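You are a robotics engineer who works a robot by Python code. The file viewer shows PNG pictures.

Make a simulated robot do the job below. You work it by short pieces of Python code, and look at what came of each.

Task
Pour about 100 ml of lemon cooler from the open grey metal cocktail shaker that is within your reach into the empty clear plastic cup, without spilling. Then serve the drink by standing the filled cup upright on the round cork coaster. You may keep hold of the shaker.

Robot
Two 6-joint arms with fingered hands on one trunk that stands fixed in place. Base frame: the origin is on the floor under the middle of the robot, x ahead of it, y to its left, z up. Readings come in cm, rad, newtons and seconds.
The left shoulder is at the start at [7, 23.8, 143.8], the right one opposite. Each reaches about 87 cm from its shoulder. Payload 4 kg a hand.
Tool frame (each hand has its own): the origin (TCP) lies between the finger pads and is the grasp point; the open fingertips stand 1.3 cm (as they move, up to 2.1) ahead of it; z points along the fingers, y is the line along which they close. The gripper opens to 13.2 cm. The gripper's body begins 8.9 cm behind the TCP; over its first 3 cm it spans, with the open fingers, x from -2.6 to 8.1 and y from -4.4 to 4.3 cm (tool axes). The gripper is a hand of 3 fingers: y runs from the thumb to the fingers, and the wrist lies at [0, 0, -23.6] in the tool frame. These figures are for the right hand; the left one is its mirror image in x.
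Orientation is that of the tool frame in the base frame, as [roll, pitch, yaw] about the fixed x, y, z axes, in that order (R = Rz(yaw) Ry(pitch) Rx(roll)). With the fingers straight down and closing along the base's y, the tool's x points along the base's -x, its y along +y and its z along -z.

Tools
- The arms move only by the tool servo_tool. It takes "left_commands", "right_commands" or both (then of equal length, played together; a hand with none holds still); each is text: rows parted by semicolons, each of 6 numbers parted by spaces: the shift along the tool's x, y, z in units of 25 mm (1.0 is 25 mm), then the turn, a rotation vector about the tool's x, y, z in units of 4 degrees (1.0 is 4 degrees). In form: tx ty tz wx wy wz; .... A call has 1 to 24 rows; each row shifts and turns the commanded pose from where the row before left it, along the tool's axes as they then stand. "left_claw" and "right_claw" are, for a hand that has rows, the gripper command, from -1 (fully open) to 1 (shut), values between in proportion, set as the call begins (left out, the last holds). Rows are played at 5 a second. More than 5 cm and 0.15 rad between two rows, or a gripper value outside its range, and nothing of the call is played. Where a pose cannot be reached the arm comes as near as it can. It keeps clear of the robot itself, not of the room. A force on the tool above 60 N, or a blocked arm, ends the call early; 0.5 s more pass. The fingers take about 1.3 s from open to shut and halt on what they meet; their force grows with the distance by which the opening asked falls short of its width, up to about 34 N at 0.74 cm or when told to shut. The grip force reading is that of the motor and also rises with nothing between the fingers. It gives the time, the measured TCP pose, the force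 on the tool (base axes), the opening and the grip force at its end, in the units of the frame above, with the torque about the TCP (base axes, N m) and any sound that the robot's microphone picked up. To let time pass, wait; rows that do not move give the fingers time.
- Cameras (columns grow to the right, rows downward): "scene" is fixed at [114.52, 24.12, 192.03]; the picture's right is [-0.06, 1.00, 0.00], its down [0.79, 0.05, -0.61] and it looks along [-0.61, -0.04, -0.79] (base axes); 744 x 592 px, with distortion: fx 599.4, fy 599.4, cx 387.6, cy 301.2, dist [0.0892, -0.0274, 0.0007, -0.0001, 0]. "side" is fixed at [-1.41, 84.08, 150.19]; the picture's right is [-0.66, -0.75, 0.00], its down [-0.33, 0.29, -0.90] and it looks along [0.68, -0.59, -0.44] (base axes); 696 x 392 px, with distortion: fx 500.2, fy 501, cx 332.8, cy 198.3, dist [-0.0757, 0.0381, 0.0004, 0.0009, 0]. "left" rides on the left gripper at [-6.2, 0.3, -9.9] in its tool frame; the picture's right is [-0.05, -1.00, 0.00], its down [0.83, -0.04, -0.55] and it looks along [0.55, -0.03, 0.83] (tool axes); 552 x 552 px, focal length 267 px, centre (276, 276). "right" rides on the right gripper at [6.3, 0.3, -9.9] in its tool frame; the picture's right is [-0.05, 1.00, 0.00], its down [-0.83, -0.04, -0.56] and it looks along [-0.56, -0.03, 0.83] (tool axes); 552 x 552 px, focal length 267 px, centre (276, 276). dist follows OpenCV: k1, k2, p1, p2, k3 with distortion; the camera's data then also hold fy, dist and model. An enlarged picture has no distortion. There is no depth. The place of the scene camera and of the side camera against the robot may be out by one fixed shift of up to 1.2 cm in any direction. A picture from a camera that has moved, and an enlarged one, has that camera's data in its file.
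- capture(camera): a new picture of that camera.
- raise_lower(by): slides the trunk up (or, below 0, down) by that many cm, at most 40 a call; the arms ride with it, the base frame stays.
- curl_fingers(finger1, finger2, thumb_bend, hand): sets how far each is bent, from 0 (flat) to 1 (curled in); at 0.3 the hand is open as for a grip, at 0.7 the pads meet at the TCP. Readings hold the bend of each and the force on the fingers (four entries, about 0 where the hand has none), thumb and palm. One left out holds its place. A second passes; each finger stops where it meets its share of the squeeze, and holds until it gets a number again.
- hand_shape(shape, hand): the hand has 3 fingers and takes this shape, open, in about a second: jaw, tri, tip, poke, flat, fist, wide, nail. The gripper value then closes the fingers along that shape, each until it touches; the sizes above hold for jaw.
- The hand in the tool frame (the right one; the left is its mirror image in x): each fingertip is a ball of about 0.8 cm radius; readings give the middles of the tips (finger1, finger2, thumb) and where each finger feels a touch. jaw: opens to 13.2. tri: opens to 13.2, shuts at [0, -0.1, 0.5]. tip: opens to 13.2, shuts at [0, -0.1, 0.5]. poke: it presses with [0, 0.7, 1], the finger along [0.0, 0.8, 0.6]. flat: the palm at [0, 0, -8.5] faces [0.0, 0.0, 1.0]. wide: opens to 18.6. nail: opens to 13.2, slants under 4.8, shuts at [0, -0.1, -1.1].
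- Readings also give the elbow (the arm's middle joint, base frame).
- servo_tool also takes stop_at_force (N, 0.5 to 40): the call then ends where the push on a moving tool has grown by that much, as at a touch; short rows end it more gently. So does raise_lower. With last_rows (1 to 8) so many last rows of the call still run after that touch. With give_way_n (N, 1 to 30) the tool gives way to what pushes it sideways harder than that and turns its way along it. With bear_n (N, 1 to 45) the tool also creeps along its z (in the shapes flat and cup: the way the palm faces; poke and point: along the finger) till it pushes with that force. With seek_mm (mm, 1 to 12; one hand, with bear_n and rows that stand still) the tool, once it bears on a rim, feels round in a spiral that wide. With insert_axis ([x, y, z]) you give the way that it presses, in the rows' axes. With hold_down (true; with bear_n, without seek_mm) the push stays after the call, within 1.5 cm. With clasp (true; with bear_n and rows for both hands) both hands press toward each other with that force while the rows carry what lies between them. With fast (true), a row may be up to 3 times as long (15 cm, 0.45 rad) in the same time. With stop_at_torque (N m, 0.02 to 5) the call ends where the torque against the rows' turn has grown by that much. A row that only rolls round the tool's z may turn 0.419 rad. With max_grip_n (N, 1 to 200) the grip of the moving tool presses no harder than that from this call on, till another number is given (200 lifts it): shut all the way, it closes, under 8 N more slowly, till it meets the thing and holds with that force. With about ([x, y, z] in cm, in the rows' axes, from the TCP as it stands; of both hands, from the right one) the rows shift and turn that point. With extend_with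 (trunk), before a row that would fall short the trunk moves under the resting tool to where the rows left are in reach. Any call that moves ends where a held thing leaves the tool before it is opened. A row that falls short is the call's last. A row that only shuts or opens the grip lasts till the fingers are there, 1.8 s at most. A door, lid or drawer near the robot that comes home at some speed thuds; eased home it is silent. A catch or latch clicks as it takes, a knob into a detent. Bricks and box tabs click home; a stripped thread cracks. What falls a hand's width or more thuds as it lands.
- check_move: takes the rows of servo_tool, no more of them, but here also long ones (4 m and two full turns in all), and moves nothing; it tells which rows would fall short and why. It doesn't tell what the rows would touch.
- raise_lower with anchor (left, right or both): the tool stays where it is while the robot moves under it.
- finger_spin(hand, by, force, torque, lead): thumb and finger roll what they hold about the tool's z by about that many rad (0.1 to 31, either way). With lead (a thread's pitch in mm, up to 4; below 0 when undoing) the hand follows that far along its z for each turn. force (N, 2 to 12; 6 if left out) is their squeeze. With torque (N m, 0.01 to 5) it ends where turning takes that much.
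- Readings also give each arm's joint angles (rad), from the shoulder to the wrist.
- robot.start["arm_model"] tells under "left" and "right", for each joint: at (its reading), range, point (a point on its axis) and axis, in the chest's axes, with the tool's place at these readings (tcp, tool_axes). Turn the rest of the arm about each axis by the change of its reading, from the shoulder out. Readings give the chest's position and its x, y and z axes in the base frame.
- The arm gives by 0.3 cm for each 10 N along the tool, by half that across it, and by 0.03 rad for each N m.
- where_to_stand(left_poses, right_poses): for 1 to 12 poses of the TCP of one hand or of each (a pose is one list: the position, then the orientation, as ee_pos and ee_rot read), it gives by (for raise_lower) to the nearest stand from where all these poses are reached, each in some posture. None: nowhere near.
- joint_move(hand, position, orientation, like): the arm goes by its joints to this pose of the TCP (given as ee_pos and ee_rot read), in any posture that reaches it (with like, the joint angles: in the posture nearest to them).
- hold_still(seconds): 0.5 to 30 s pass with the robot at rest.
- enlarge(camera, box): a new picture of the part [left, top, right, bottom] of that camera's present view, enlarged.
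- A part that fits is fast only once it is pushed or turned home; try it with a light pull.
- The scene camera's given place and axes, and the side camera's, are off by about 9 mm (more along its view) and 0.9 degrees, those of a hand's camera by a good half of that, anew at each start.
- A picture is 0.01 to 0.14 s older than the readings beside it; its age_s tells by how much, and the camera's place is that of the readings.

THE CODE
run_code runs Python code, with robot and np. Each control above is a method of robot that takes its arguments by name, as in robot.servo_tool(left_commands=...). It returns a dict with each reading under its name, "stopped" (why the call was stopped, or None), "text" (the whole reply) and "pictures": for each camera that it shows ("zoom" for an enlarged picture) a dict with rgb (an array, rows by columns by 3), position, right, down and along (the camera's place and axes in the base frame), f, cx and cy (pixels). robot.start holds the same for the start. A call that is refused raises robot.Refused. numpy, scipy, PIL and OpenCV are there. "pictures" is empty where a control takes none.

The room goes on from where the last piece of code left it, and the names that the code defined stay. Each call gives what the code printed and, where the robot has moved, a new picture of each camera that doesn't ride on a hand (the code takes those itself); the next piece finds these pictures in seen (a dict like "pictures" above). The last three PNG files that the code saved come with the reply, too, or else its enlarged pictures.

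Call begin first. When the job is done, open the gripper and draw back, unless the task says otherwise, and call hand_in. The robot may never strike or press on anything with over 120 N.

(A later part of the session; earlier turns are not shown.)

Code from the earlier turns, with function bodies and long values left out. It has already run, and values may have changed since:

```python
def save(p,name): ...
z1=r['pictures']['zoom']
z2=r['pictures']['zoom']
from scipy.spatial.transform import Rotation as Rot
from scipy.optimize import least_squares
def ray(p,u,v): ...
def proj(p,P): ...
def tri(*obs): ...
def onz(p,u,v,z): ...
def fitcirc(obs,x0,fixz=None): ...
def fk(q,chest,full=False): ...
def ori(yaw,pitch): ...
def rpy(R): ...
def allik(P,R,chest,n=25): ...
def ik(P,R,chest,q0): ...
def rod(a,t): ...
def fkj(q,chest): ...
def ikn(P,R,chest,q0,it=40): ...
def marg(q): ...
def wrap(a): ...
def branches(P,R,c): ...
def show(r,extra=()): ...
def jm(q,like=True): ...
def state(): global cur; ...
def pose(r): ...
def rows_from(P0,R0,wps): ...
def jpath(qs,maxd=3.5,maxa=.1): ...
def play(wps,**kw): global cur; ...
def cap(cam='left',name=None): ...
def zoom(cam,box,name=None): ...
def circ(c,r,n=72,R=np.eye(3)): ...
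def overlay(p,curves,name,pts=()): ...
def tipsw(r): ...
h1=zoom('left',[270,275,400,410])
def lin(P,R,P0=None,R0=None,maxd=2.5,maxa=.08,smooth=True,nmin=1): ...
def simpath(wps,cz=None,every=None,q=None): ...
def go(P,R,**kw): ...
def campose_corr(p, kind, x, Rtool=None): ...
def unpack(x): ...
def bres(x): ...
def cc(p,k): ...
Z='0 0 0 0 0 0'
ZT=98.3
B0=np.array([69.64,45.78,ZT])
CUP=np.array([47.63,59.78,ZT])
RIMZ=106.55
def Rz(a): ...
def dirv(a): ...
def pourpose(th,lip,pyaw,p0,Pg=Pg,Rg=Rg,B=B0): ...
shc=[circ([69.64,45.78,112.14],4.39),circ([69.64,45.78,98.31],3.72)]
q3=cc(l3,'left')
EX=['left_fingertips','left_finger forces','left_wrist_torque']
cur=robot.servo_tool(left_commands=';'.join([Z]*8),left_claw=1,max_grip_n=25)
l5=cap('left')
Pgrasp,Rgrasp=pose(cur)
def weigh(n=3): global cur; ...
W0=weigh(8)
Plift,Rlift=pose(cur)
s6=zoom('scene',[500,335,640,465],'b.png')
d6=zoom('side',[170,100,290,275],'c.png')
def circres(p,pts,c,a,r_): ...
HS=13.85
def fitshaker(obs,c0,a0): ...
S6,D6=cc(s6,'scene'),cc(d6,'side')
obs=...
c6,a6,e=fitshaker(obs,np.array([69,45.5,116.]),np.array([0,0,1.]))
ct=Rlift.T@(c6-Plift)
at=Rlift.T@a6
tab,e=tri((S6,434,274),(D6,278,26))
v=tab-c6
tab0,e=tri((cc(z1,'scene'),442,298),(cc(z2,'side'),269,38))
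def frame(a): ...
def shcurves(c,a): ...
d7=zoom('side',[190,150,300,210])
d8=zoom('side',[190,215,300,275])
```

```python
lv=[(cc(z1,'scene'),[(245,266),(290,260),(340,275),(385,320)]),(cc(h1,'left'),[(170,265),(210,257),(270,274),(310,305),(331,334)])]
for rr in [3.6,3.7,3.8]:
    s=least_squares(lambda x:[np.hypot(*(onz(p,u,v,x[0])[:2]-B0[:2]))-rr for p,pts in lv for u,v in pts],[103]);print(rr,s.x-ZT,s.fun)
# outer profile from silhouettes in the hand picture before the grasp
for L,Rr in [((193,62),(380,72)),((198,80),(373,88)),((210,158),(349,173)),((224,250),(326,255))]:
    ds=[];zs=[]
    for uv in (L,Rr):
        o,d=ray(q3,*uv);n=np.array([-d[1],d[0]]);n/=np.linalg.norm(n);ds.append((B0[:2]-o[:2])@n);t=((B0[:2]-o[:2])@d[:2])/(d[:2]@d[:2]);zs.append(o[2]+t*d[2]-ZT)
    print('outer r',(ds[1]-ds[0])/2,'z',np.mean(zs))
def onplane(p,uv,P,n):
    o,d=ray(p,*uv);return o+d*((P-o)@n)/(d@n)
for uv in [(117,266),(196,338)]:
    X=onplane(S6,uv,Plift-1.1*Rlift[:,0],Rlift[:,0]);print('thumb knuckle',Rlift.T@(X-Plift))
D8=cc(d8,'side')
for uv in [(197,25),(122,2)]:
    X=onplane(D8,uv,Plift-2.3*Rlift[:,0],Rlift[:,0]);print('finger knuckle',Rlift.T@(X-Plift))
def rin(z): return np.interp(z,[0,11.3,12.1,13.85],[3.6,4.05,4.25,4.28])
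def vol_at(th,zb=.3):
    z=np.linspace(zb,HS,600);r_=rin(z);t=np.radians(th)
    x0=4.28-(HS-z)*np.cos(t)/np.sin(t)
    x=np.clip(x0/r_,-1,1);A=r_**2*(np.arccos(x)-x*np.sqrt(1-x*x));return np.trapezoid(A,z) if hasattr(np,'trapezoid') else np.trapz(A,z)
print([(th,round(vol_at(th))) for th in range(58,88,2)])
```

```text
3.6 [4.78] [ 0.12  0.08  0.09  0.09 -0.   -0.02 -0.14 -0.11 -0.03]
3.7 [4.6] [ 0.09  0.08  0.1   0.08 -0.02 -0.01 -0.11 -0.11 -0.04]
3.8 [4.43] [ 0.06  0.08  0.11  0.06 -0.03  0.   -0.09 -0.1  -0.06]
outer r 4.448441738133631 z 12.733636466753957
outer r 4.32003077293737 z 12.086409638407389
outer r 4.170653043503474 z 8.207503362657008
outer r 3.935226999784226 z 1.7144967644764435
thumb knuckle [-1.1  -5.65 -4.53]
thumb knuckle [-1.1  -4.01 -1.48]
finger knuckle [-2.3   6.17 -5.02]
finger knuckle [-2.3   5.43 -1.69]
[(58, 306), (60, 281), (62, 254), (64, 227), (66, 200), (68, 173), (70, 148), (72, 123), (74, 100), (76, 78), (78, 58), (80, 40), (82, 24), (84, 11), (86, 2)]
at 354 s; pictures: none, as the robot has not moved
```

```python
hw=dirv(1.0);hw=hw-(hw@a6)*a6;hw/=np.linalg.norm(hw);ht=Rlift.T@hw
def setgrip(ct_,at_,p0=85):
    global ct,at,pt_,Ft,lipt,ht
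    ct,at=ct_,at_;ht=ht-(ht@at)*at;ht/=np.linalg.norm(ht)
    pt_=Rot.from_rotvec(at*np.radians(p0)).apply(ht);Ft=np.stack([pt_,np.cross(at,pt_),at],1);lipt=ct+4.35*pt_
setgrip(ct,at)
def Fw(th,pyaw): return Rot.from_rotvec(dirv(pyaw+90)*np.radians(th)).as_matrix()@Rz(pyaw)
def ppose(th,pyaw,lip):
    R=Fw(th,pyaw)@Ft.T;return np.array(lip)-R@lipt,R
def bodypts():
    pts=[];rad=[]
    for z in np.linspace(0,HS,15):
        c=circ(ct-at*(HS-z),np.interp(z,[0,11.3,12.3,13.85],[3.8,4.2,4.43,4.43]),36,Ft);pts+=list(c);rad+=[0]*36
    n0=len(pts)
    Fl=np.stack([np.cross(at,ht),at*.94+ht*.34,ht],1)
    c=circ(ct+7.3*ht+4.9*at,4.6,36,Fl);pts+=list(c);rad+=[.6]*36
    n1=len(pts)
    for xs,ch_ in [([-1.7,-.7,.7,1.7],[(2.6,-9),(6.1,-5),(5.2,-1.7),(2.75,.4)]),([0],[(-2.6,-9),(-5.65,-4.5),(-4,-1.5),(-3.1,.3)])]:
        for x in xs:
            for a,b_ in zip(ch_[:-1],ch_[1:]):
                for s in np.linspace(0,1,5): pts.append([x,a[0]+(b_[0]-a[0])*s,a[1]+(b_[1]-a[1])*s]);rad.append(1.15)
    for y in [-1.5,1.5]: pts.append([0,y,-11.5]);rad.append(3.3)
    pts.append([-6.5,0,-10.8]);rad.append(2)
    pts.append([0,0,-17]);rad.append(4);pts.append([0,0,-23.6]);rad.append(6)
    return np.array(pts),np.array(rad),n0,n1
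def clear(P,R):
    pts,rad,n0,n1=bodypts();W=P+pts@R.T
    rr=np.hypot(W[:,0]-CUP[0],W[:,1]-CUP[1]);zz=W[:,2]
    prof=[(r_,RIMZ) for r_ in np.linspace(0,4.2,15)]+[(np.interp(z,[0,6.8,8.25],[3.25,3.8,4.2]),ZT+z) for z in np.linspace(0,8.25,25)];prof=np.array(prof)
    d=np.min(np.hypot(rr[:,None]-prof[:,0],zz[:,None]-prof[:,1]),1)-rad
    return np.array([d[:n0].min(),d[n0:n1].min(),d[n1:].min(),(zz-rad).min()-ZT])
for th in [60,66,70,76]:
    for back,up in [(1.0,3.0),(1.5,2.5),(1.5,3.0),(1.5,3.5),(2,2.5)]:
        lip=CUP-back*dirv(155);lip[2]=RIMZ+up
        print(th,back,up,clear(*ppose(th,155,lip)))
```

```text
60 1.0 3.0 [1.24 4.08 0.01 4.8 ]
60 1.5 2.5 [1.08 3.61 0.62 4.3 ]
60 1.5 3.0 [1.45 4.06 0.49 4.8 ]
60 1.5 3.5 [1.89 4.52 0.38 5.3 ]
60 2 2.5 [1.24 3.59 1.11 4.3 ]
66 1.0 3.0 [1.65 3.88 0.24 5.72]
66 1.5 2.5 [1.45 3.4  0.84 5.22]
66 1.5 3.0 [1.86 3.84 0.74 5.72]
66 1.5 3.5 [2.3  4.29 0.75 6.22]
66 2 2.5 [1.55 3.37 1.32 5.22]
70 1.0 3.0 [1.93 3.73 0.45 6.27]
70 1.5 2.5 [1.65 3.25 0.97 5.77]
70 1.5 3.0 [2.13 3.68 0.94 6.27]
70 1.5 3.5 [2.57 4.13 1.04 6.77]
70 2 2.5 [1.76 3.22 1.46 5.77]
76 1.0 3.0 [2.34 3.51 0.82 7.13]
76 1.5 2.5 [1.95 3.03 1.22 6.63]
76 1.5 3.0 [2.45 3.45 1.3  7.13]
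76 1.5 3.5 [2.95 3.89 1.48 7.63]
76 2 2.5 [2.04 2.99 1.72 6.63]
at 354 s; pictures: none, as the robot has not moved
```

```python
from scipy.interpolate import PchipInterpolator as PI
TH=[0,30,50,60,65,80]
fb=PI(TH,[11,7.5,4.3,2.5,1.9,1.7]);fz=PI(TH,[116.5,114,111,109.7,109.2,109.0]);fy=PI([0,25,50,80],[120,140,155,155])
def path_pose(th):
    py=float(fy(th));lip=CUP-float(fb(th))*dirv(155);lip[2]=float(fz(th));return ppose(th,py,lip)
wA=lin(*path_pose(0),maxd=1.0,maxa=.03)
wB=[path_pose(t) for t in np.arange(2,81,2)]
print(len(wA),np.min([clear(*x) for x in wA],0));qq=simpath(wA)
for t in [0,10,20,30,40,50,55,60,65,70,76,80]: print(t,clear(*path_pose(t)),path_pose(t)[0])
simpath(wB,q=qq,every=6)
```

```text
30 [ 6.65 15.62  3.86  3.51]
margin 0.44 min|q6| 0.29 err 0.01 maxdq 0.03 elbowz 114.1 [ 0.21  0.28  1.37  2.02  0.89 -0.12]
0 [ 6.65 15.62  3.86  4.35] [ 62.06  54.09 109.18]
10 [ 7.32 14.19  4.77  4.06] [ 62.02  54.24 109.24]
20 [ 7.35 12.42  4.93  3.91] [ 61.87  54.72 109.23]
30 [ 6.78 10.42  4.38  3.98] [ 61.54  55.53 109.23]
40 [5.42 8.1  3.49 4.02] [ 60.89  56.78 108.98]
50 [3.58 5.88 2.47 4.22] [ 59.85  57.77 108.7 ]
55 [2.76 4.96 1.91 4.52] [ 59.15  58.09 108.69]
60 [2.04 4.17 1.42 4.95] [ 58.47  58.41 108.75]
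65 [1.61 3.54 1.15 5.23] [ 57.98  58.64 108.95]
70 [1.73 3.26 1.25 5.81] [ 57.87  58.69 109.53]
76 [1.95 2.98 1.43 6.59] [ 57.72  58.76 110.28]
80 [2.13 2.82 1.6  7.17] [ 57.61  58.81 110.82]
    0 [ 62.05  54.09 109.2 ] [ 0.23  0.27  1.37  2.03  0.92 -0.1 ] elbow [ 17.13  32.36 114.25] wrist [ 48.66  34.88 112.39]
    6 [ 61.97  54.39 109.24] [0.32 0.23 1.31 2.08 1.07 0.04] elbow [ 20.    31.19 115.06] wrist [ 51.57  33.79 114.28]
    12 [ 61.69  55.15 109.22] [0.4  0.23 1.25 2.13 1.18 0.22] elbow [ 22.07  31.06 116.04] wrist [ 53.62  33.96 115.9 ]
    18 [ 61.06  56.52 109.06] [0.46 0.25 1.19 2.19 1.27 0.44] elbow [ 23.69  31.55 117.12] wrist [ 55.18  35.08 117.08]
    24 [ 59.85  57.77 108.7 ] [0.43 0.29 1.24 2.28 1.29 0.62] elbow [ 22.77  32.91 117.01] wrist [ 54.23  36.66 117.72]
    30 [ 58.23  58.52 108.79] [0.32 0.37 1.4  2.43 1.27 0.77] elbow [ 19.37  35.27 116.16] wrist [ 50.83  38.25 118.41]
    36 [ 57.77  58.74 110.03] [0.24 0.44 1.52 2.55 1.25 0.94] elbow [ 17.11  37.39 116.22] wrist [ 48.52  39.32 119.83]
margin 0.26 min|q6| 0.92 err 0.01 maxdq 0.04 elbowz 114.3 [0.21 0.48 1.57 2.6  1.23 1.03]
at 354 s; pictures: none, as the robot has not moved
```

```python
r=play(lin(*path_pose(0),maxd=.8,maxa=.025));show(r)
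def tiltpath(a,b,step):
    n=max(2,int(np.ceil(1.5*abs(b-a)/step)));s=np.arange(1,n+1)/n;s=3*s*s-2*s**3
    return [path_pose(a+(b-a)*t) for t in s]
r=play(tiltpath(0,40,1.5));show(r,EX)
def model_now():
    P,R=pose(cur);c=P+R@ct;a=R@at;lip=P+R@lipt
    print('tilt %.2f'%np.degrees(np.arccos(a[2])),'lip',lip,'lip-cup',lip-[*CUP[:2],RIMZ],'clear',clear(P,R));return c,a,lip
cupc=[circ([*CUP[:2],RIMZ],4.18),circ([*CUP[:2],ZT],3.18)]
def looks(ov=True,dbox=[150,225,310,385],sbox=[535,265,675,385]):
    c,a,lip=model_now()
    d=zoom('side',dbox);s=zoom('scene',sbox)
    overlay(cc(d,'side'),shcurves(c,a)+cupc if ov else [],'a.png',[lip] if ov else [])
    overlay(cc(s,'scene'),shcurves(c,a)+cupc if ov else [],'b.png',[lip] if ov else [])
    return d,s
d9,s9=looks()
```

```text
stopped None;  time 361.9;  left_ee_pos [62.17, 54.18, 109.16];  left_ee_rot [-3.05, 1.446, -2.112];  left_force [0.0, -0.1, -4.4];  left_opening 4.66;  left_grasp_force 24.6;  left_joint angles [0.209, 0.283, 0.0, 1.391, 2.032, 0.899, -0.129];  left_elbow [16.1, 32.57, 113.91];  chest position [0.54, 0.1, 143.52];
  stopped None;  time 370.6;  left_ee_pos [60.81, 56.76, 109.03];  left_ee_rot [-2.095, 0.803, -0.652];  left_force [-0.3, 0.3, -3.7];  left_opening 4.67;  left_grasp_force 25.0;  left_joint angles [0.45, 0.253, 0.0, 1.222, 2.204, 1.288, 0.469];  left_elbow [22.93, 31.59, 116.94];  chest position [0.58, 0.09, 143.52];  left_fingertips [[-1.13, 2.79, 0.42], [1.18, 2.7, 0.41], [0.04, -3.17, 0.25]];  left_finger forces [23.1, 12.5, 0.1, 0.0, 32.3, 0.0];  left_wrist_torque [0.1, -0.03, 0.01];
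tilt 40.32 lip [ 52.95  57.23 112.58] lip-cup [ 5.32 -2.55  6.03] clear [5.38 8.06 3.44 4.07]
at 371 s; pictures: scene, side, a.png, b.png
```

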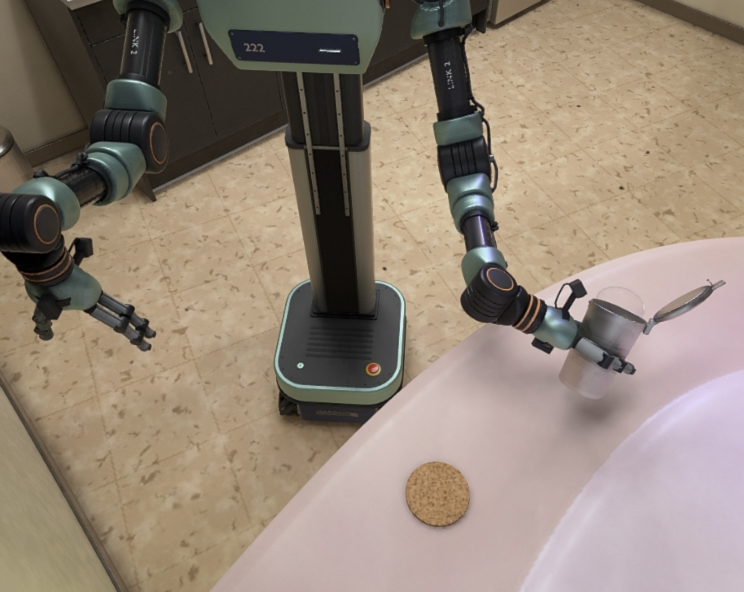

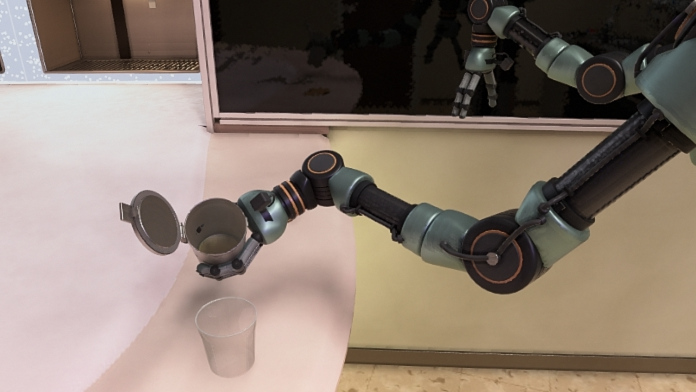

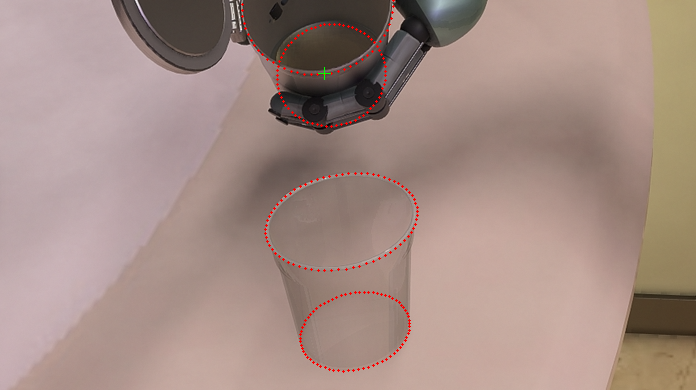

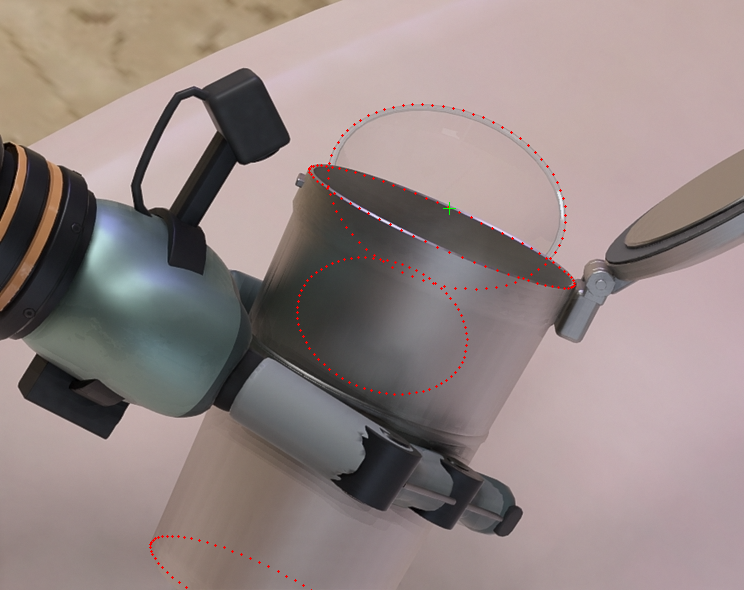

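```python
d10=zoom('side',[105,175,265,290],'a.png');s10=zoom('scene',[630,265,744,350],'b.png')
```

```text
at 371 s; pictures: a.png, b.png
```

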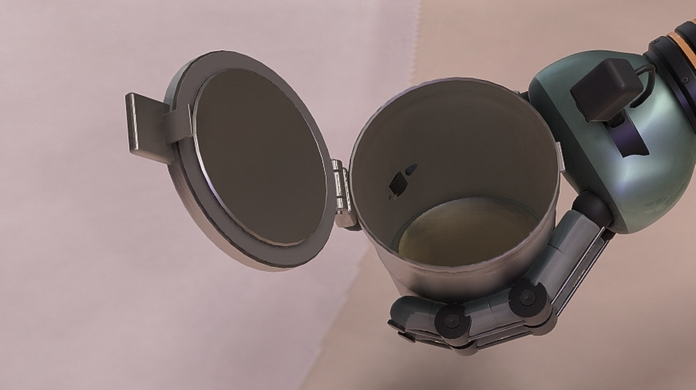

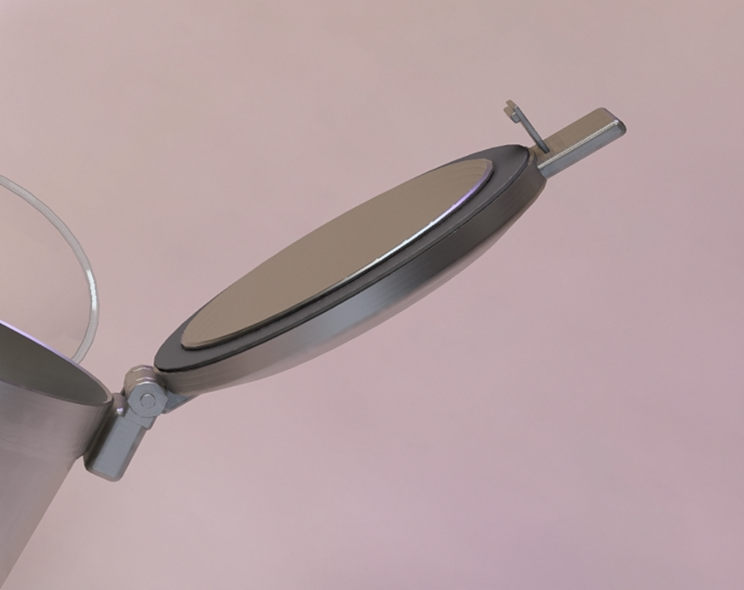

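```python
P,R=pose(cur)
tab,e=tri((cc(s10,'scene'),512,107),(cc(d10,'side'),190,122));hg,e2=tri((cc(s10,'scene'),143,385),(cc(d10,'side'),338,186))
for X in (tab,hg):
    v=R.T@(X-P)-ct;print(v@ht,v@at,v@np.cross(at,ht))
print(e,e2)
r=play(tiltpath(40,58,1.0));show(r,EX)
d11,s11=looks(dbox=[150,225,310,385])
```

```text
8.959925884310469 9.350865524079653 -0.18690172349032846
4.858206271916328 0.5733146597126598 -0.1633755390877673
[0.017790180620085548, 0.01779018062011238] [0.0002667761864380971, 0.0002667761864101803]
  stopped None;  time 376.6;  left_ee_pos [58.69, 58.17, 108.65];  left_ee_rot [-2.047, 0.5, -0.554];  left_force [1.1, 0.6, -4.4];  left_opening 4.67;  left_grasp_force 25.2;  left_joint angles [0.346, 0.344, 0.0, 1.379, 2.384, 1.3, 0.709];  left_elbow [20.21, 34.53, 115.83];  chest position [0.56, 0.11, 143.52];  left_fingertips [[-1.13, 2.79, 0.42], [1.18, 2.7, 0.41], [0.04, -3.17, 0.25]];  left_finger forces [23.5, 12.7, 0.0, 0.0, 32.1, 0.0];  left_wrist_torque [0.12, -0.03, -0.02];
tilt 57.82 lip [ 50.15  58.42 109.9 ] lip-cup [ 2.52 -1.36  3.35] clear [2.29 4.37 1.63 4.69]
at 377 s; pictures: scene, side, a.png, b.png
```

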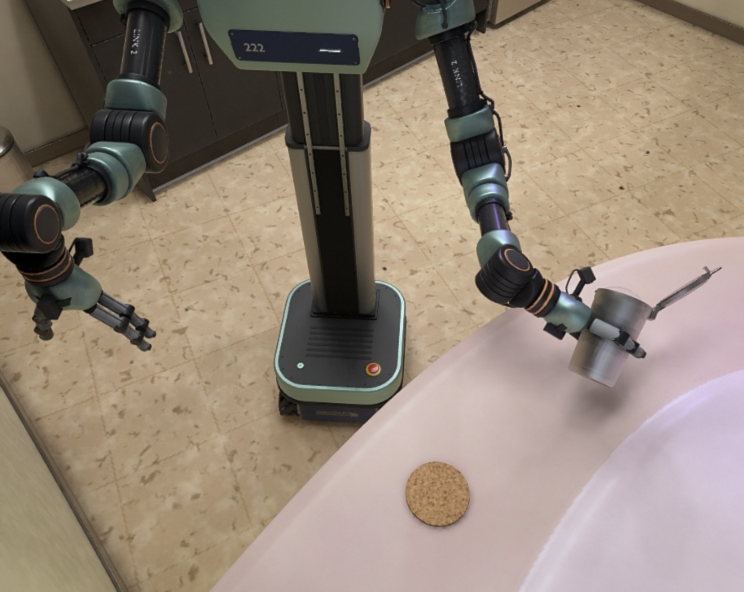

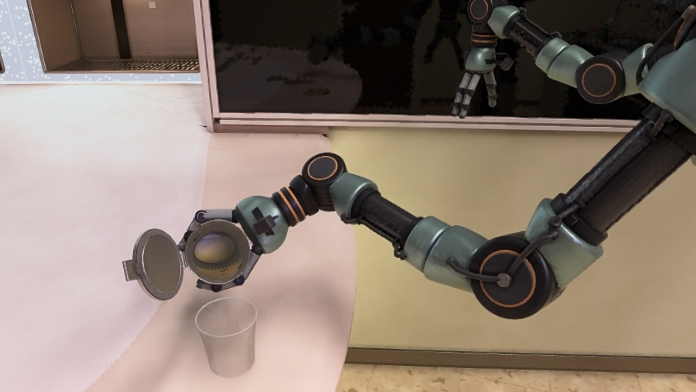

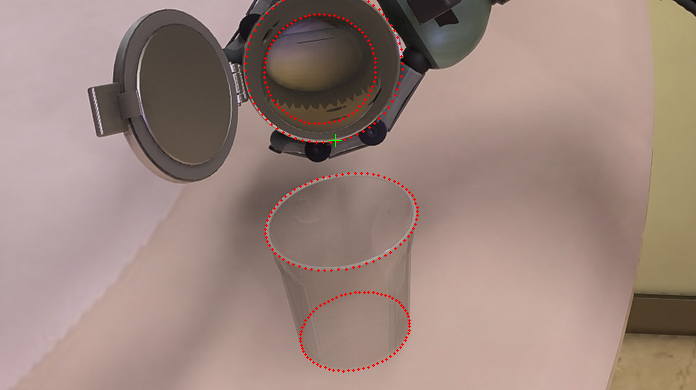

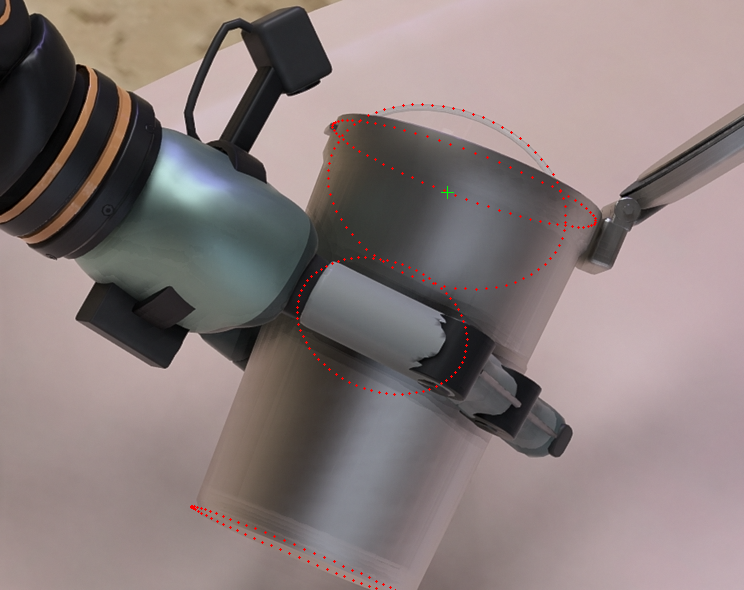

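```python
zoom('side',[165,215,280,300],'a.png')
r=play(tiltpath(58,63,.4));show(r)
cur=robot.hold_still(seconds=2);model_now()
zoom('side',[165,225,280,310],'b.png')
d12=zoom('side',[170,275,290,385],'c.png')
```

```text
stopped None;  time 380.8;  left_ee_pos [58.03, 58.49, 108.9];  left_ee_rot [-2.026, 0.407, -0.556];  left_force [1.4, -0.2, -4.4];  left_opening 4.67;  left_grasp_force 25.1;  left_joint angles [0.293, 0.382, 0.0, 1.445, 2.442, 1.276, 0.787];  left_elbow [18.72, 35.54, 115.76];  chest position [0.55, 0.11, 143.52];
tilt 63.24 lip [ 49.42  58.86 109.39] lip-cup [ 1.79 -0.92  2.84] clear [1.73 3.77 1.15 5.18]
at 383 s; pictures: scene, side, a.png, b.png, c.png
```

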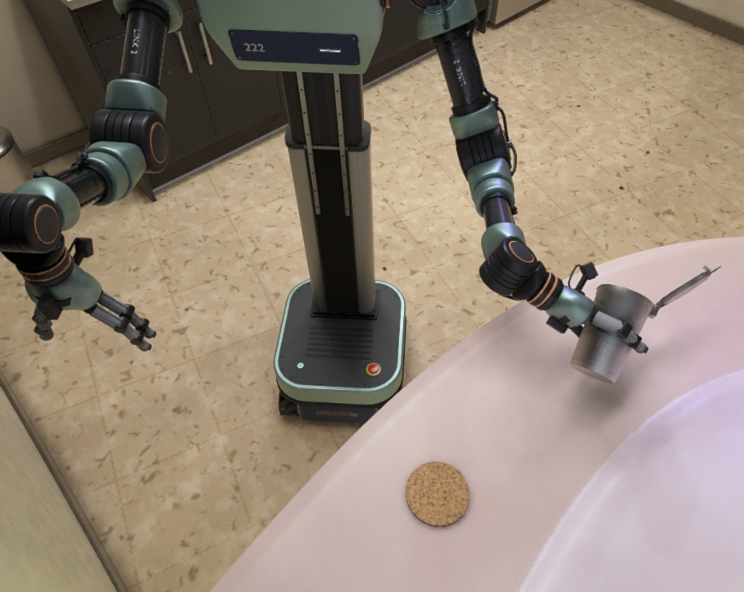

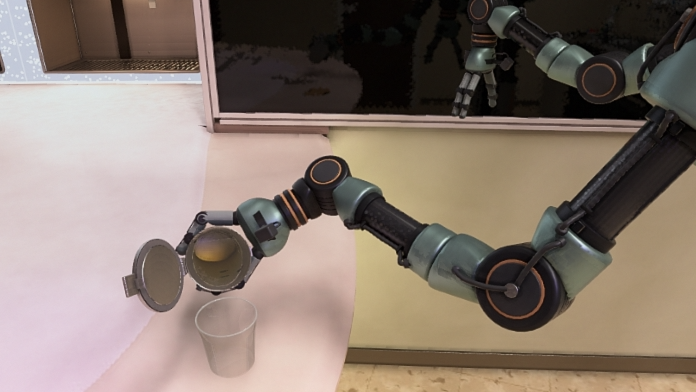

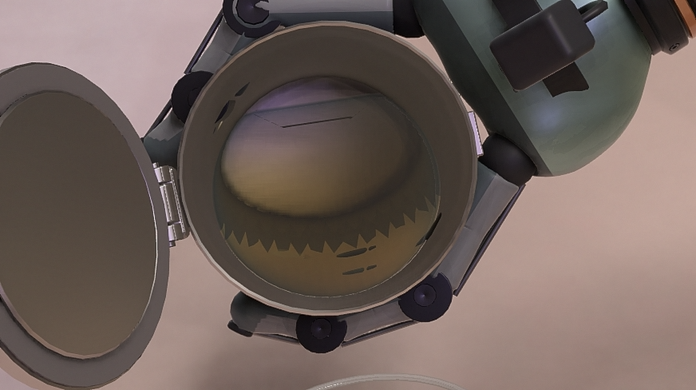

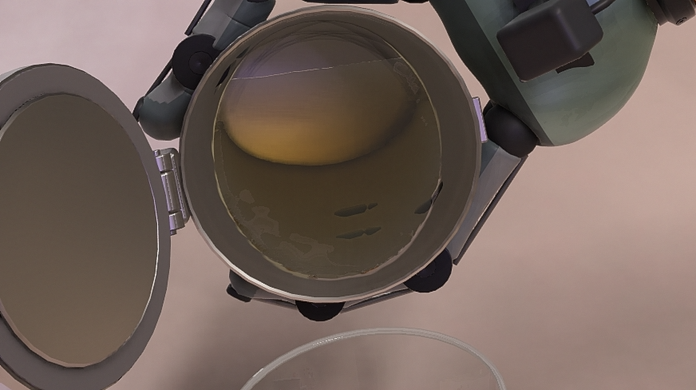

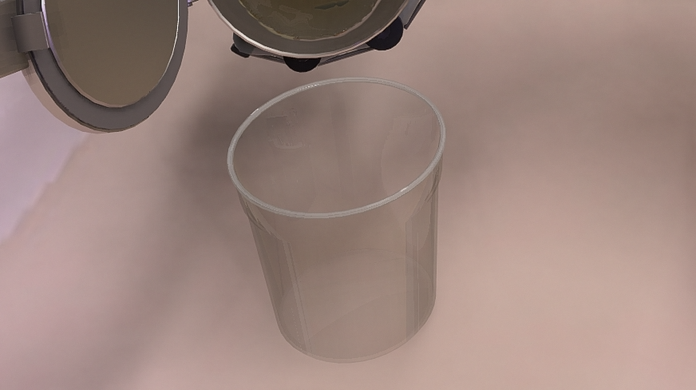

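```python
W1=weigh(4)
r=play(tiltpath(63,70.5,.6));show(r)
zoom('side',[170,262,290,385],'a.png')
cur=robot.hold_still(seconds=1);model_now()
zoom('side',[170,262,290,385],'b.png')
cur=robot.hold_still(seconds=4);print(cur['left_mean force'])
zoom('side',[170,262,290,385],'c.png')
```

```text
Fz [-4.06 -4.15 -4.13 -4.08] mean [-0.02, 0.005, -4.105]
  stopped None;  time 506.8;  left_ee_pos [57.94, 58.8, 109.54];  left_ee_rot [-2.022, 0.282, -0.541];  left_force [0.0, 0.5, -4.1];  left_opening 4.58;  left_grasp_force 24.8;  left_joint angles [0.26, 0.426, 0.0, 1.506, 2.52, 1.269, 0.885];  left_elbow [17.27, 37.03, 116.03];  chest position [0.54, 0.13, 143.54];
tilt 70.38 lip [ 49.13  59.05 109.14] lip-cup [ 1.5  -0.73  2.59] clear [1.78 3.26 1.14 5.91]
[-0.04, 0.0, -3.83]
at 513 s; pictures: scene, side, a.png, b.png, c.png
```

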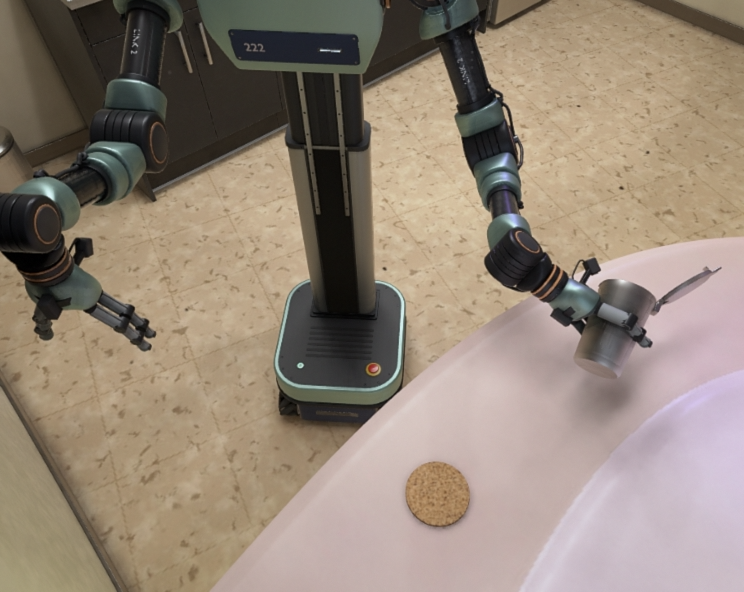

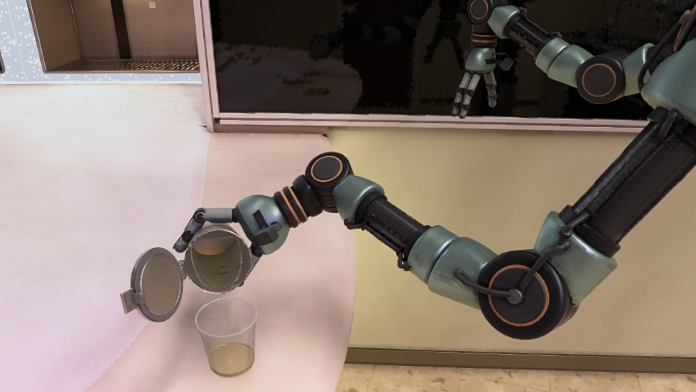

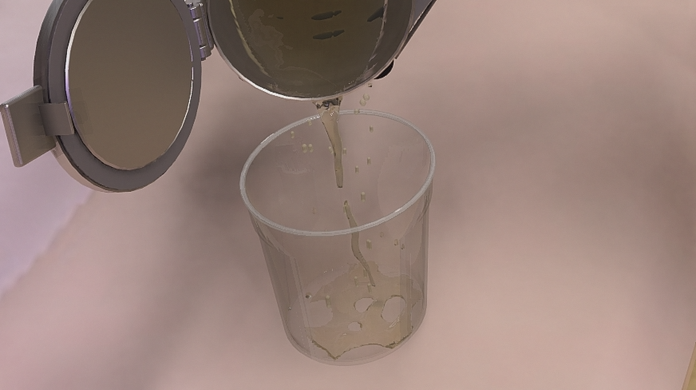

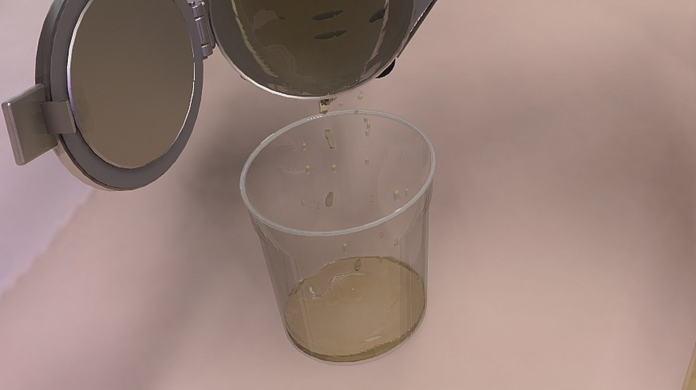

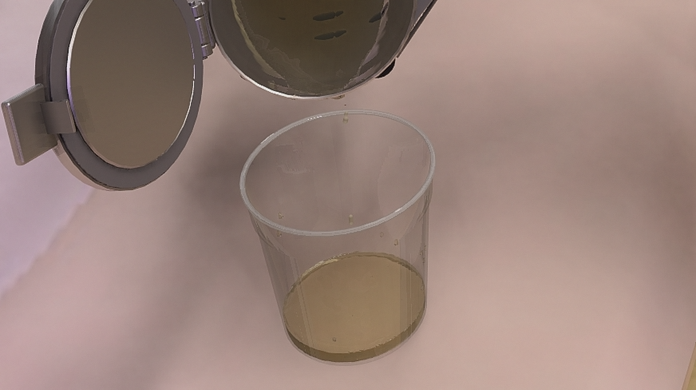

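```python
r=play(tiltpath(70.5,67,.7));show(r)
cur=robot.hold_still(seconds=2)
W2=weigh(6)
Wfull=np.r_[W0,W1].mean();print('poured g',(W2.mean()-Wfull)/9.81*1000)
d13=zoom('side',[180,315,280,385],'a.png')
zoom('side',[170,250,290,330],'b.png')
zoom('side',[130,262,330,392],'c.png')
```

```text
stopped None;  time 516.7;  left_ee_pos [57.97, 58.65, 109.08];  left_ee_rot [-2.027, 0.334, -0.554];  left_force [-0.2, 0.5, -3.7];  left_opening 4.58;  left_grasp_force 24.7;  left_joint angles [0.272, 0.408, 0.0, 1.482, 2.496, 1.269, 0.838];  left_elbow [18.02, 36.58, 116.24];  chest position [0.53, 0.13, 143.54];
Fz [-3.87 -3.86 -3.84 -3.77 -3.87 -3.87] mean [0.002, 0.0, -3.847]
poured g 27.098199116547676
at 699 s; pictures: scene, side, a.png, b.png, c.png
```

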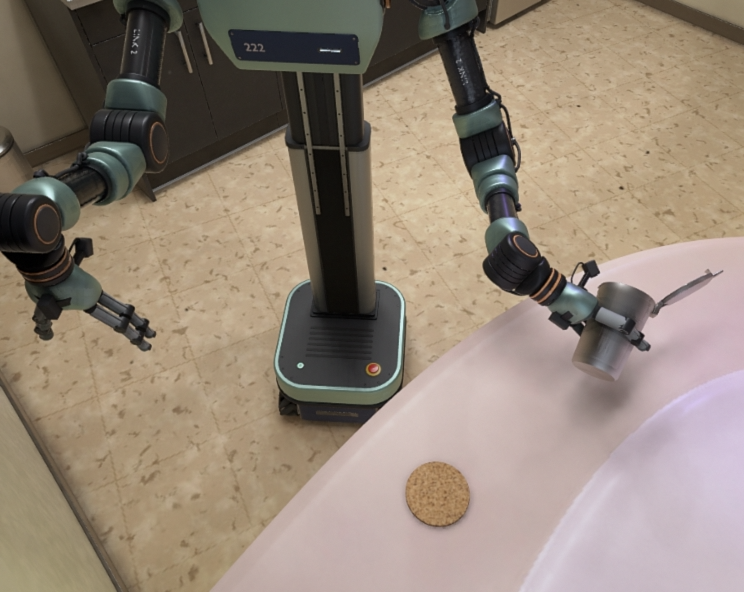

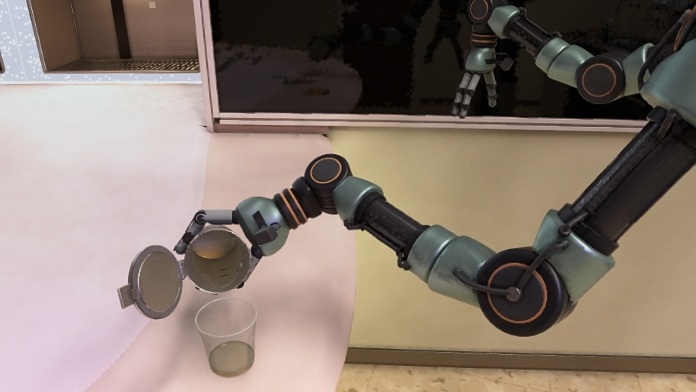

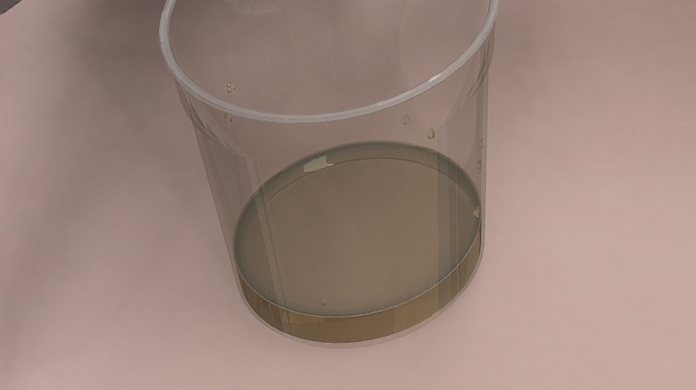

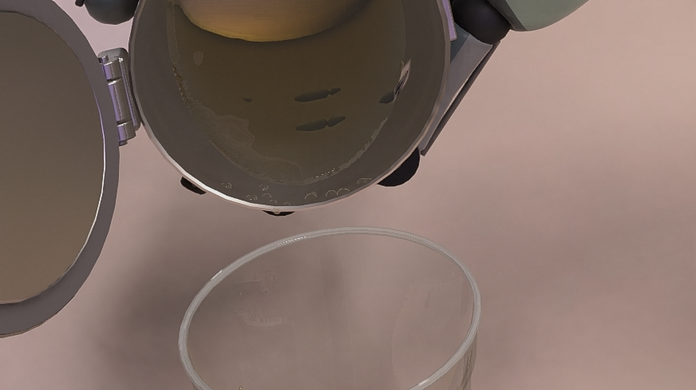

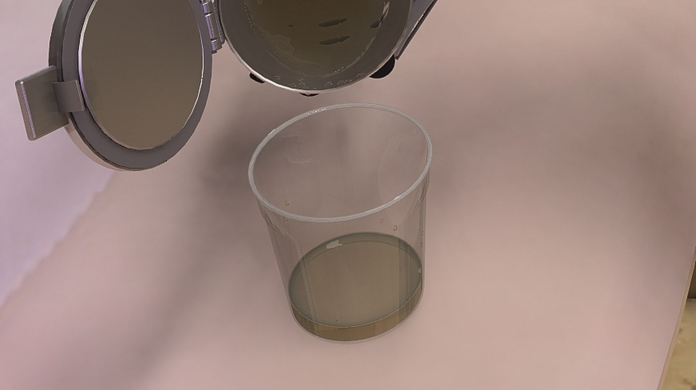

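```python
def level(p,pts):
    q=cc(p,'side')
    s=least_squares(lambda x:[np.hypot(*(onz(q,u,v,x[0])[:2]-CUP[:2]-x[2]*dirv(65)[:2]))-x[1] for u,v in pts],[99.5,3.2,0]);print('z-ZT %.3f r %.3f lat %.2f'%(s.x[0]-ZT,s.x[1],s.x[2]),np.std(s.fun).round(3));return s.x
x=level(d13,[(235,250),(250,200),(300,160),(375,141),(430,150),(470,182),(482,220),(470,260),(420,297),(335,317),(280,307),(245,280)])
q=cc(d13,'side')
for rr in [3.05,3.1,3.15]:
    s=least_squares(lambda z:[np.hypot(*(onz(q,u,v,z[0])[:2]-CUP[:2]))-rr for u,v in [(335,343),(290,336),(400,331)]],[98.5]);print(rr,s.x-ZT)
overlay(q,[circ([*CUP[:2],x[0]],x[1])]+cupc+[circ([*CUP[:2],ZT+3.2],3.42)],'a.png')
print([(th,round(vol_at(70.4)-vol_at(th))) for th in np.arange(74,79,.5)])
```

```text
z-ZT 1.038 r 3.182 lat -0.03 0.041
3.05 [0.07]
3.1 [0.12]
3.15 [0.17]
[(np.float64(74.0), 43), (np.float64(74.5), 48), (np.float64(75.0), 54), (np.float64(75.5), 59), (np.float64(76.0), 64), (np.float64(76.5), 70), (np.float64(77.0), 75), (np.float64(77.5), 80), (np.float64(78.0), 84), (np.float64(78.5), 89)]
at 699 s; pictures: a.png
```

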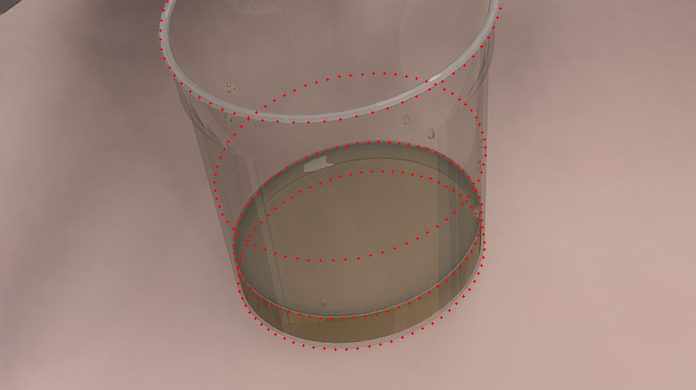

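```python
r=play(tiltpath(67,75.5,.55));show(r);model_now()
zoom('side',[170,262,290,385],'a.png')
cur=robot.hold_still(seconds=5);model_now()
zoom('side',[170,262,290,385],'b.png')
r=play(tiltpath(75.5,71.5,.7));show(r)
cur=robot.hold_still(seconds=2)
W3=weigh(6);print('poured g',(W3.mean()-Wfull)/9.81*1000)
d14=zoom('side',[180,315,280,385],'c.png')
```

```text
stopped None;  time 703.9;  left_ee_pos [57.79, 58.75, 110.41];  left_ee_rot [-2.002, 0.196, -0.547];  left_force [-0.1, -0.5, -4.3];  left_opening 4.58;  left_grasp_force 25.0;  left_joint angles [0.227, 0.454, 0.0, 1.56, 2.562, 1.255, 0.951];  left_elbow [16.23, 37.82, 116.25];  chest position [0.53, 0.13, 143.54];
tilt 75.40 lip [ 49.25  59.08 109.2 ] lip-cup [ 1.62 -0.7   2.65] clear [2.12 3.21 1.46 6.69]
tilt 75.40 lip [ 49.24  59.09 109.21] lip-cup [ 1.61 -0.69  2.66] clear [2.13 3.22 1.45 6.7 ]
  stopped None;  time 711.7;  left_ee_pos [57.67, 58.79, 109.66];  left_ee_rot [-2.016, 0.266, -0.55];  left_force [0.5, 0.3, -3.1];  left_opening 4.58;  left_grasp_force 25.1;  left_joint angles [0.248, 0.431, 0.0, 1.522, 2.531, 1.264, 0.892];  left_elbow [17.05, 37.37, 115.95];  chest position [0.53, 0.12, 143.54];
Fz [-3.28 -3.24 -3.28 -3.27 -3.28 -3.23] mean [0.0, 0.002, -3.263]
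poured g 86.56133197417601
at 894 s; pictures: scene, side, a.png, b.png, c.png
```

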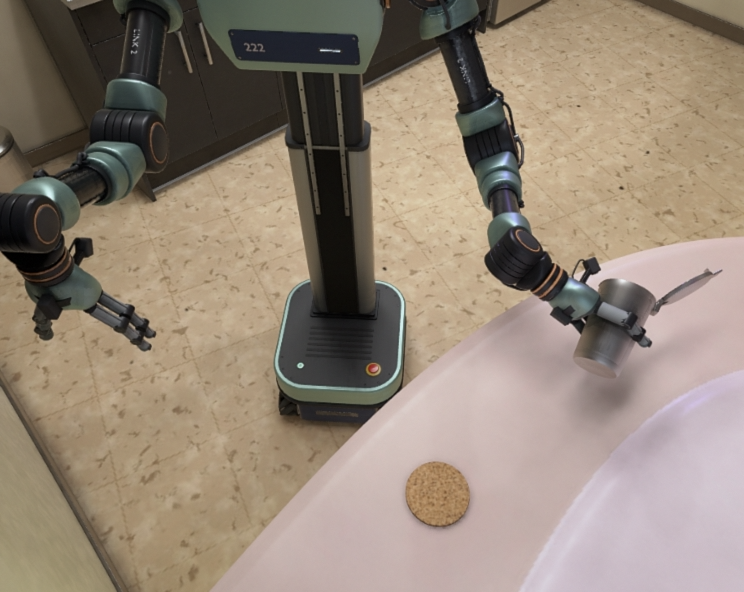

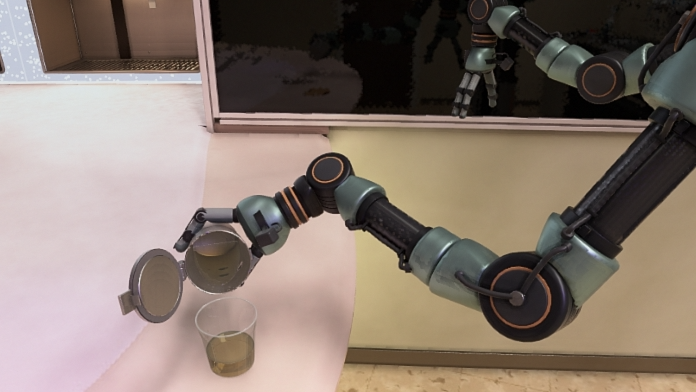

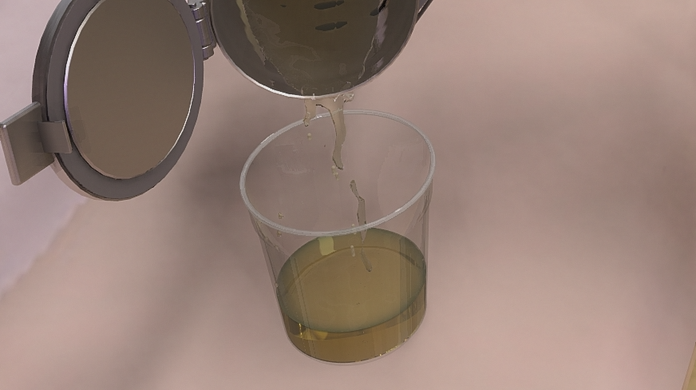

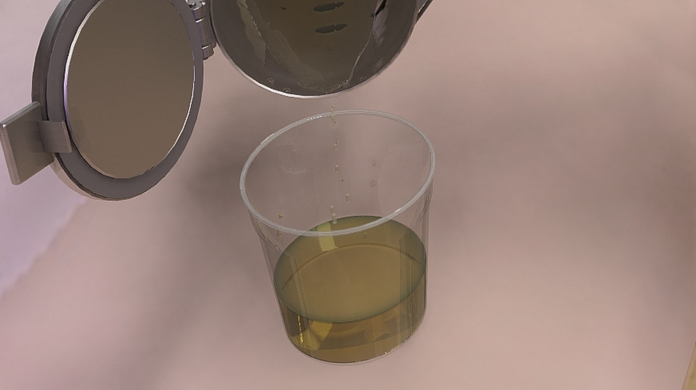

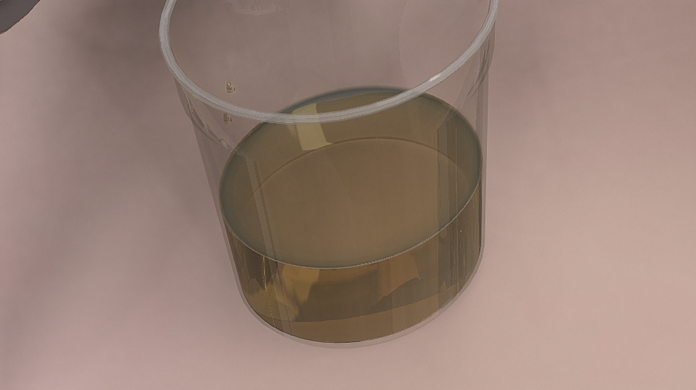

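```python
x2=level(d14,[(219,195),(232,155),(290,108),(365,86),(420,93),(465,120),(482,165),(470,205),(420,245),(330,268),(275,259),(235,232)])
def frus(z0,r0,z1,r1): return np.pi*(z1-z0)*(r0*r0+r0*r1+r1*r1)/3
print('added',frus(x[0],x[1],x2[0],x2[1]),'total',frus(ZT+.12,3.1,x2[0],x2[1]))
overlay(cc(d14,'side'),[circ([*CUP[:2],x2[0]],x2[1])],'a.png')
```

```text
z-ZT 2.822 r 3.316 lat -0.02 0.033
added 59.19292728533379 total 87.40821287603836
at 894 s; pictures: a.png
```

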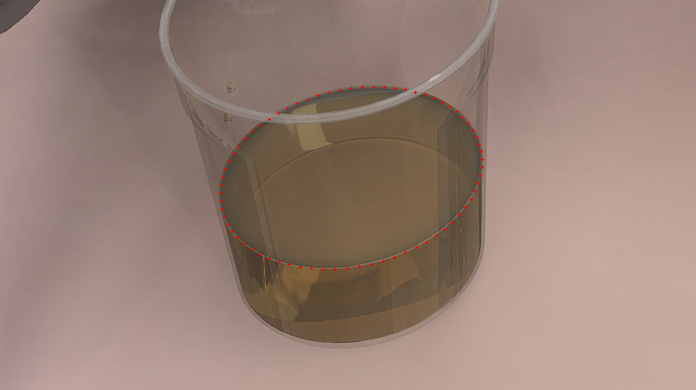

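```python
r=play(tiltpath(71.5,76.8,.5));show(r);model_now()
zoom('side',[170,262,290,385],'a.png')
cur=robot.hold_still(seconds=5);model_now()
r=play(tiltpath(76.8,71.5,.8));show(r)
cur=robot.hold_still(seconds=2)
W4=weigh(8);print('poured g',(W4.mean()-Wfull)/9.81*1000)
d15=zoom('side',[180,315,280,385],'b.png')
overlay(cc(d15,'side'),[circ([*CUP[:2],ZT+3.185],3.343)],'c.png')
```

```text
stopped None;  time 897.1;  left_ee_pos [57.83, 58.65, 110.2];  left_ee_rot [-2.01, 0.175, -0.548];  left_force [-0.2, -0.2, -2.9];  left_opening 4.58;  left_grasp_force 24.9;  left_joint angles [0.229, 0.457, 0.0, 1.56, 2.574, 1.253, 0.967];  left_elbow [16.2, 37.95, 116.14];  chest position [0.52, 0.12, 143.54];
tilt 76.54 lip [ 49.3   58.95 108.87] lip-cup [ 1.67 -0.83  2.32] clear [1.88 2.78 1.6  6.53]
tilt 76.54 lip [ 49.29  58.93 108.86] lip-cup [ 1.66 -0.85  2.31] clear [1.87 2.76 1.6  6.52]
  stopped None;  time 904.8;  left_ee_pos [57.7, 58.78, 109.91];  left_ee_rot [-2.007, 0.254, -0.549];  left_force [0.4, -1.4, -3.9];  left_opening 4.59;  left_grasp_force 25.0;  left_joint angles [0.246, 0.435, 0.0, 1.524, 2.531, 1.258, 0.906];  left_elbow [17.13, 37.39, 116.05];  chest position [0.52, 0.11, 143.54];
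Fz [-3.07 -3.04 -3.08 -3.07 -3.08 -3.09 -3.08 -3.1 ] mean [-0.001, 0.004, -3.076]
poured g 105.63200815494392
at 1147 s; pictures: scene, side, a.png, b.png, c.png
```

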